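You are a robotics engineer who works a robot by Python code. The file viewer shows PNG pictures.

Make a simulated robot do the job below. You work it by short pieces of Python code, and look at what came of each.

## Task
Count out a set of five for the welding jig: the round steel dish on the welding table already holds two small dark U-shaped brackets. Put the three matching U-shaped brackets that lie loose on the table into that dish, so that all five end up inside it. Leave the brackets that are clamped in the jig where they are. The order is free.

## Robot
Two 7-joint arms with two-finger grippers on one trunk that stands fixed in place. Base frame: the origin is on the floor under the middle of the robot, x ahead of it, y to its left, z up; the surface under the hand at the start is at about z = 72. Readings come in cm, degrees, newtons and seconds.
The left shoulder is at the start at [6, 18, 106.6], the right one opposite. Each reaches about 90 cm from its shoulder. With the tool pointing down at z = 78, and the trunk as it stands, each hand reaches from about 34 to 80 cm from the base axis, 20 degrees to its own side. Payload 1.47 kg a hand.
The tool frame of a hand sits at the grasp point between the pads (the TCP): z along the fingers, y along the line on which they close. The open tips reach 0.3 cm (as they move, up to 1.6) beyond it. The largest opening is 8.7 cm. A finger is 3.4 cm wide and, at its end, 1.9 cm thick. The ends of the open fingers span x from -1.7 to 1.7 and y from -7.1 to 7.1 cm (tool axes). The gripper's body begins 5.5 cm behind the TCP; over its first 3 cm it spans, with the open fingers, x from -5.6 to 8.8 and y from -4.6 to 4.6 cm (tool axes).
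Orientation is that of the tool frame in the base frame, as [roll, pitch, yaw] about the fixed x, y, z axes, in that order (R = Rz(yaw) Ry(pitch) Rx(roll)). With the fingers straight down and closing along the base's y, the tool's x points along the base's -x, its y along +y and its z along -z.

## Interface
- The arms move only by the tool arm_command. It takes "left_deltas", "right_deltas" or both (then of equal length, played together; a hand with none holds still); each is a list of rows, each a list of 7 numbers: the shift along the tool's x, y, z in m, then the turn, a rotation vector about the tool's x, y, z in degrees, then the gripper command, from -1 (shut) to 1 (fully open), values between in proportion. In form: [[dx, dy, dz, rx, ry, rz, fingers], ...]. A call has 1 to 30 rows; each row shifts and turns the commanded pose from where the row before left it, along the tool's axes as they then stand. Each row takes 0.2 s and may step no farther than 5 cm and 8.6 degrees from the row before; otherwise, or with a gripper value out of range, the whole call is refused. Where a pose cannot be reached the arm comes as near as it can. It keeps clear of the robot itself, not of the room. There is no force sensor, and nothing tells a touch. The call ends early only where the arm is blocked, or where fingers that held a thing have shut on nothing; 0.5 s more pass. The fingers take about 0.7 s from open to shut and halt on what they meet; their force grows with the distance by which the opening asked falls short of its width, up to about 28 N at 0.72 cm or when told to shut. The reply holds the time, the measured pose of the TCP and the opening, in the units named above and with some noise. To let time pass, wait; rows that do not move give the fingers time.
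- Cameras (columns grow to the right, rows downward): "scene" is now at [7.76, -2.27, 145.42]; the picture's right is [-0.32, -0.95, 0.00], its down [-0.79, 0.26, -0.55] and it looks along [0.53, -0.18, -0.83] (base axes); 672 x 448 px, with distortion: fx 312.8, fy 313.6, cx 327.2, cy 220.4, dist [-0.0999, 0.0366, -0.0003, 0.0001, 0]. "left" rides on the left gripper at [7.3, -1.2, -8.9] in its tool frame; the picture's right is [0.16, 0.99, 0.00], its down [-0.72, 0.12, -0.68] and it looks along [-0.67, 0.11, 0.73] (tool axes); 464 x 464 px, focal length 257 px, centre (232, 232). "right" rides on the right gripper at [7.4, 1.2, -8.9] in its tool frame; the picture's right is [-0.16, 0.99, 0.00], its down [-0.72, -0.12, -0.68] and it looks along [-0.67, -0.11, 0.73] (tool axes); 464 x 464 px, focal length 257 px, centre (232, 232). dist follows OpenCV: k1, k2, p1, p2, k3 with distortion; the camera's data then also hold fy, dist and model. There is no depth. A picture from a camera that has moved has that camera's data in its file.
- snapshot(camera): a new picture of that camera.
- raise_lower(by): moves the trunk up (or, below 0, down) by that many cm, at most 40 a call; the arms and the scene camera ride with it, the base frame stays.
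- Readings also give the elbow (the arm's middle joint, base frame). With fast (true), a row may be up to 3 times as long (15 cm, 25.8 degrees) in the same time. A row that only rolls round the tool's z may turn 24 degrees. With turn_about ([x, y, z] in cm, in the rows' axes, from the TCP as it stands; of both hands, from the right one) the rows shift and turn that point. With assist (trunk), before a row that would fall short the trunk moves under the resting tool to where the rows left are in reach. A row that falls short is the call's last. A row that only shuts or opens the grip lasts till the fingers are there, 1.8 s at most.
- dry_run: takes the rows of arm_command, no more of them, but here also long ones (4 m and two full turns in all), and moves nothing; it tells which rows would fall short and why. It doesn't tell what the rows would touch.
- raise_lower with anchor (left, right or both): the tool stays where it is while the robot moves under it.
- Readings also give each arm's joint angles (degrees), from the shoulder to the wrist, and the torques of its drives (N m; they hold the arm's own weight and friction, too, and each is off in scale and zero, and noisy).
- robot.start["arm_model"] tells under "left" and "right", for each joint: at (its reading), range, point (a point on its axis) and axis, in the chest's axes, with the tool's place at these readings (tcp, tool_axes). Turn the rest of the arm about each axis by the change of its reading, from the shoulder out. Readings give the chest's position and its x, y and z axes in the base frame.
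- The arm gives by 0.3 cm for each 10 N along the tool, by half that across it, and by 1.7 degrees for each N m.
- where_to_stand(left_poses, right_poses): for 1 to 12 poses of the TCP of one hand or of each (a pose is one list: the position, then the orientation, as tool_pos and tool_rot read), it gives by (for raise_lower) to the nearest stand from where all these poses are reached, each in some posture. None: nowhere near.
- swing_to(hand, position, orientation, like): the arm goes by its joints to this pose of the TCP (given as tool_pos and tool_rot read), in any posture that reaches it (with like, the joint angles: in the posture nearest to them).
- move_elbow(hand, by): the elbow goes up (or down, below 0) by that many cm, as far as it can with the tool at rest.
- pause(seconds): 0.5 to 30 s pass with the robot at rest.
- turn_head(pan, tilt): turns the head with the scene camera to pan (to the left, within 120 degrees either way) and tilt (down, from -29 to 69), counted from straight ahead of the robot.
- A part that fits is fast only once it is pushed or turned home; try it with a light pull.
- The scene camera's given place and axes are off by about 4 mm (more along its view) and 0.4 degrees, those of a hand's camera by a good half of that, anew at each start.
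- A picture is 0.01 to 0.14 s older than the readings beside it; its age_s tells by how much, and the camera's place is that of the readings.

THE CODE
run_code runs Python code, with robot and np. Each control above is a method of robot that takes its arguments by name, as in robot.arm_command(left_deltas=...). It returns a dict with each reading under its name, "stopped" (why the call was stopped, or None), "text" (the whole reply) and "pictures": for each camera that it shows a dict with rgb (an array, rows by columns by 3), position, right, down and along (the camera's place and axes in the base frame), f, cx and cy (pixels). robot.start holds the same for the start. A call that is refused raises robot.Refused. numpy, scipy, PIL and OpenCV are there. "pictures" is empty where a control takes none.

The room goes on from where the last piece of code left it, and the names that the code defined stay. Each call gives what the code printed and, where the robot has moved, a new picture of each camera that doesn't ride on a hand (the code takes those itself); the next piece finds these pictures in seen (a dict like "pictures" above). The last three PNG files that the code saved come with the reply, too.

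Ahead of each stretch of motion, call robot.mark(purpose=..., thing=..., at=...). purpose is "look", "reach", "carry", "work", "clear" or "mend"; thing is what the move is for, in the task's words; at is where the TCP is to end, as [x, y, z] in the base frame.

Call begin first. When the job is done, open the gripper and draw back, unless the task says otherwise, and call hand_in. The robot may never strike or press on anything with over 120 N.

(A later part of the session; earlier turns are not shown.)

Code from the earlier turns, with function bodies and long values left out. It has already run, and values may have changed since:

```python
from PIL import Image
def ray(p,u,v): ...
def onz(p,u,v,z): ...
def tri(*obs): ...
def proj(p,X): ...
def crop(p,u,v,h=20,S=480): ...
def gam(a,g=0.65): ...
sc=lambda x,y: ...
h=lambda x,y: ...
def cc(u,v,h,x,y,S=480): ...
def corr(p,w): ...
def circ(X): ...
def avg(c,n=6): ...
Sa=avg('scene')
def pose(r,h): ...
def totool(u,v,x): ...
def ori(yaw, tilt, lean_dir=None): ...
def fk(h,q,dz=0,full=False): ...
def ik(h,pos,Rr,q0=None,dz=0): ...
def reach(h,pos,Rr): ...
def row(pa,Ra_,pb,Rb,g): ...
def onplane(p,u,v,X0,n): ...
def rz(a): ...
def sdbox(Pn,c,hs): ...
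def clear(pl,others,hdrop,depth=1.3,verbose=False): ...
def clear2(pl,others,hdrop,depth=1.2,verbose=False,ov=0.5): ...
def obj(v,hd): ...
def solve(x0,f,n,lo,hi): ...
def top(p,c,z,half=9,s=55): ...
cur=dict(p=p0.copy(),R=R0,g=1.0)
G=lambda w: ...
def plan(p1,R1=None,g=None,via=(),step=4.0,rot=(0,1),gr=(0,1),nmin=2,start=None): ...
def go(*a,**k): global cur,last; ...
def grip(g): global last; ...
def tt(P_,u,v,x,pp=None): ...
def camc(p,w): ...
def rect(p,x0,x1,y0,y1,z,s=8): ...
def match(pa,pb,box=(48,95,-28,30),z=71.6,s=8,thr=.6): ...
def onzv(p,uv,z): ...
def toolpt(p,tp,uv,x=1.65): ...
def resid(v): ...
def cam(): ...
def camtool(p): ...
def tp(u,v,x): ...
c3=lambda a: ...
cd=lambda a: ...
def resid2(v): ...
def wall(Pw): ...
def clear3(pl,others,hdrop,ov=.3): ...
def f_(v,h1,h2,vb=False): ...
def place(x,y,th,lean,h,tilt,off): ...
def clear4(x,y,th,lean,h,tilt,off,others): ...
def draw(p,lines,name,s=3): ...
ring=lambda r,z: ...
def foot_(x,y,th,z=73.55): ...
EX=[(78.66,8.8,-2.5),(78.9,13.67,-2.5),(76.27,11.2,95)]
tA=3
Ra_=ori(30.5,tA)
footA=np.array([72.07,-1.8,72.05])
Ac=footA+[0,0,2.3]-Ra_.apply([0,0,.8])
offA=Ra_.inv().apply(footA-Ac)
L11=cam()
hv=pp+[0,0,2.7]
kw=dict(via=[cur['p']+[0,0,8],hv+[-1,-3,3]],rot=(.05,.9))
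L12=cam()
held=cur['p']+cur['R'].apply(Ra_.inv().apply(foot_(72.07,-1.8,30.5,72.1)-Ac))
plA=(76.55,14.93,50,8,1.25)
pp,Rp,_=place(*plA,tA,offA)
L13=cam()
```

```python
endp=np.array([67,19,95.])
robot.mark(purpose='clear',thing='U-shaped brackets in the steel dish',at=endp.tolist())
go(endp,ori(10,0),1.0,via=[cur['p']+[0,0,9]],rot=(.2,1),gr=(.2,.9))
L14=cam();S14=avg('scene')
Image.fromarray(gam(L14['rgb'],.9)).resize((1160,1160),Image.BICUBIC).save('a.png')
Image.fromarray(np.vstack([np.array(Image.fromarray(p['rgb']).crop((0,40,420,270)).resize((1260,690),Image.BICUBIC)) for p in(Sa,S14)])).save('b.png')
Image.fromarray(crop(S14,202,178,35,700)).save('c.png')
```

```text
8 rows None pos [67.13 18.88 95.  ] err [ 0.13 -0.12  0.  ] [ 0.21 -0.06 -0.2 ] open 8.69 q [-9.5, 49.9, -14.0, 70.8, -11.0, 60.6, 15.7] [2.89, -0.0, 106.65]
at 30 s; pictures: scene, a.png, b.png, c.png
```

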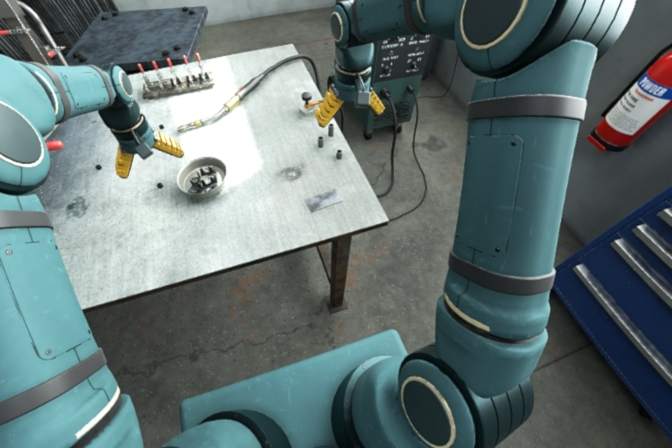

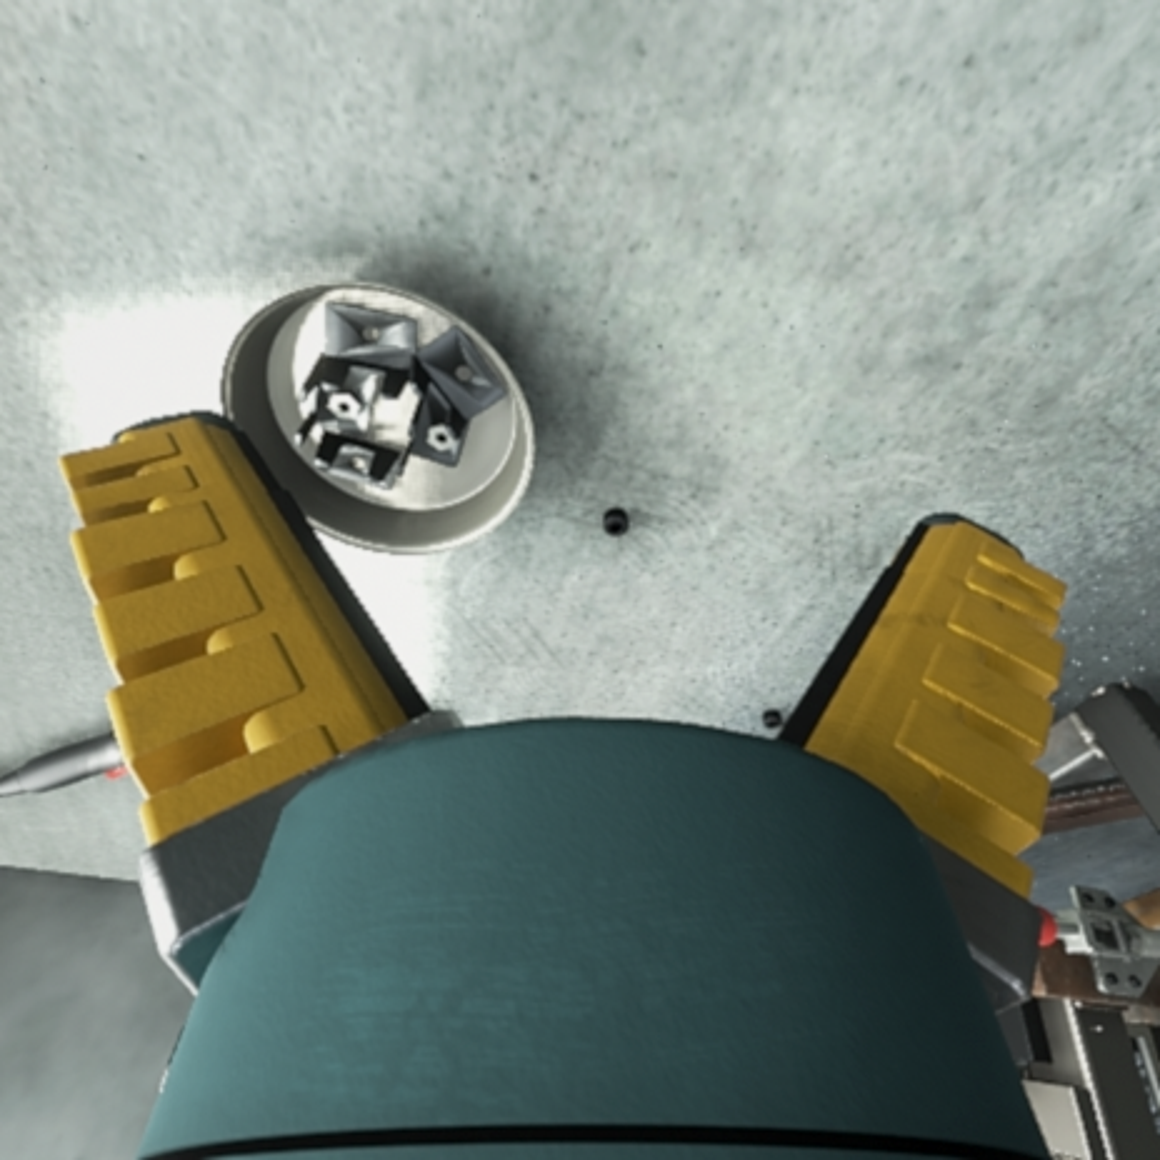

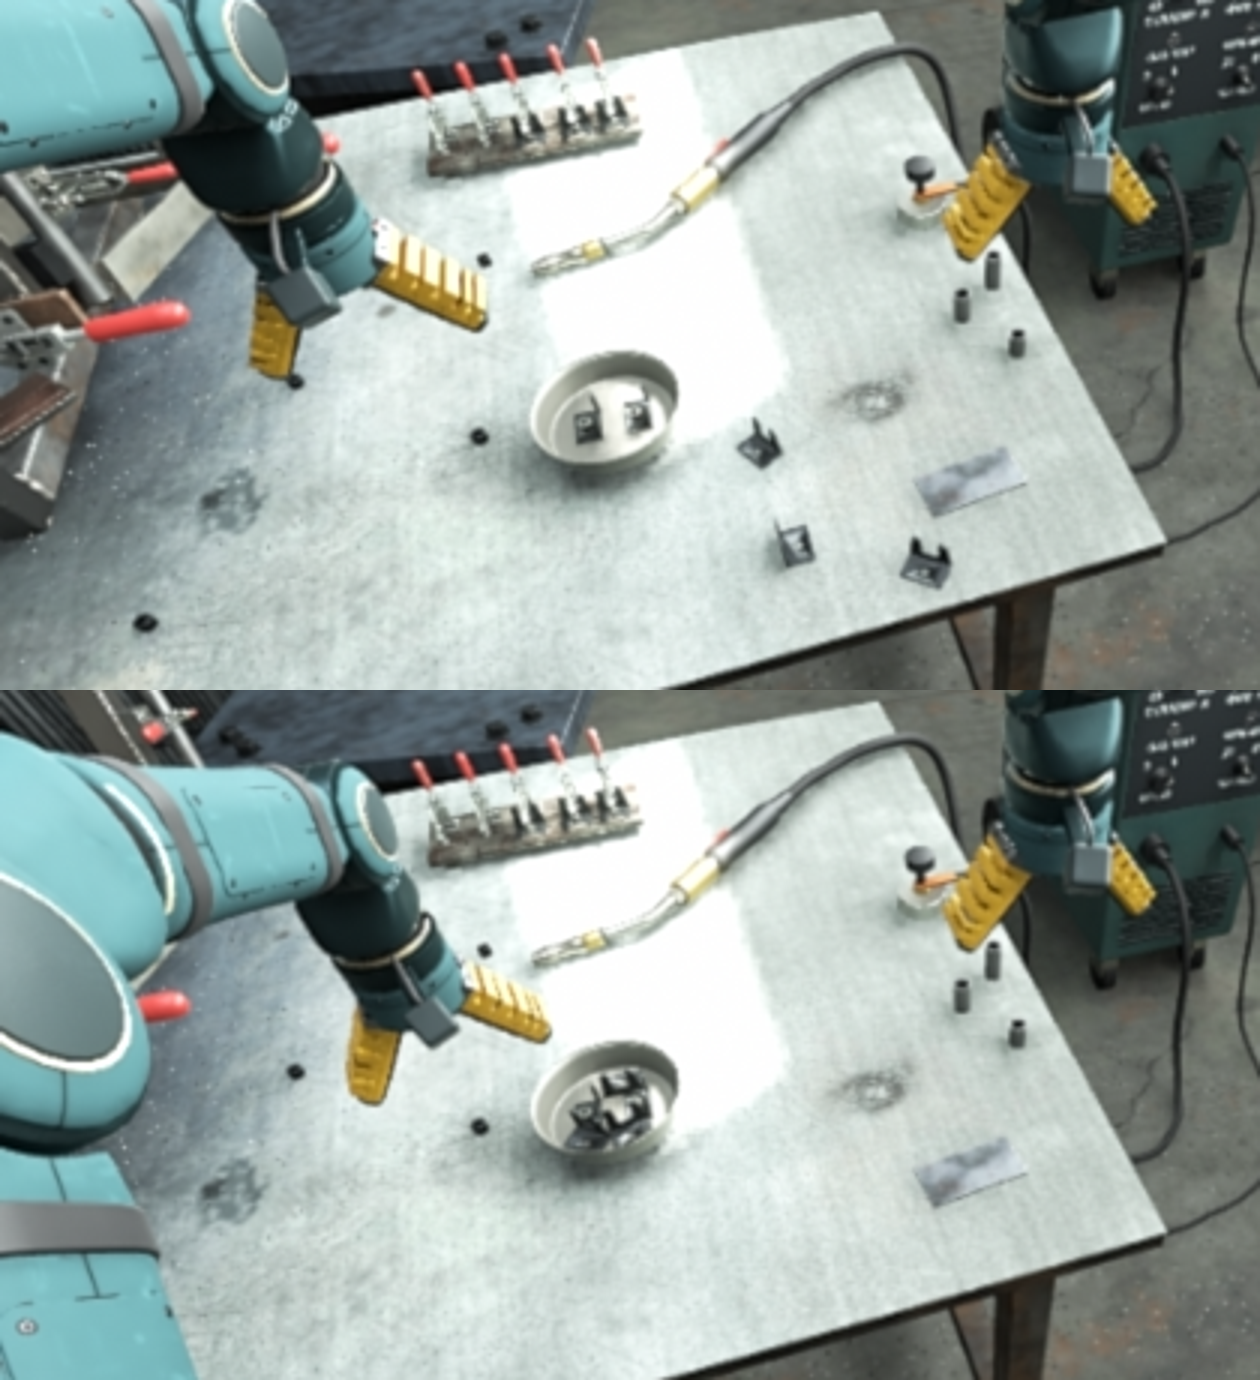

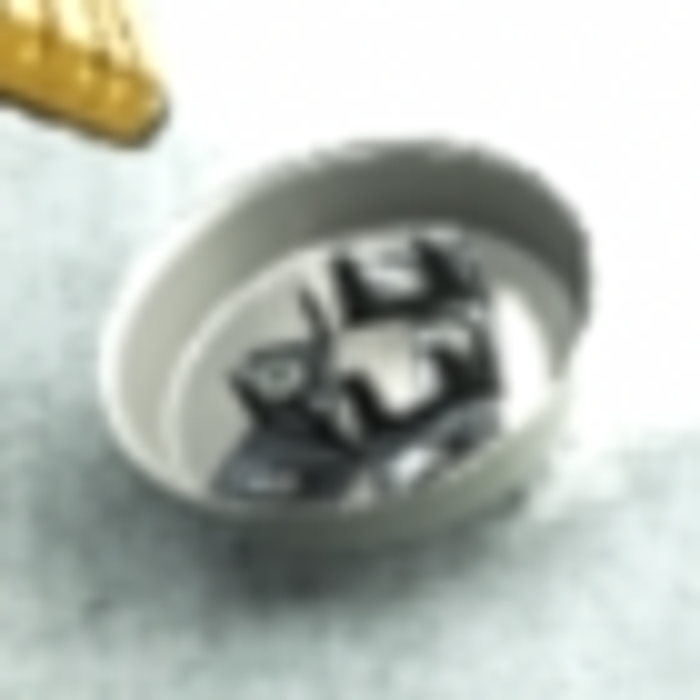

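Request:
hand_in()

```text
Handed in.
```

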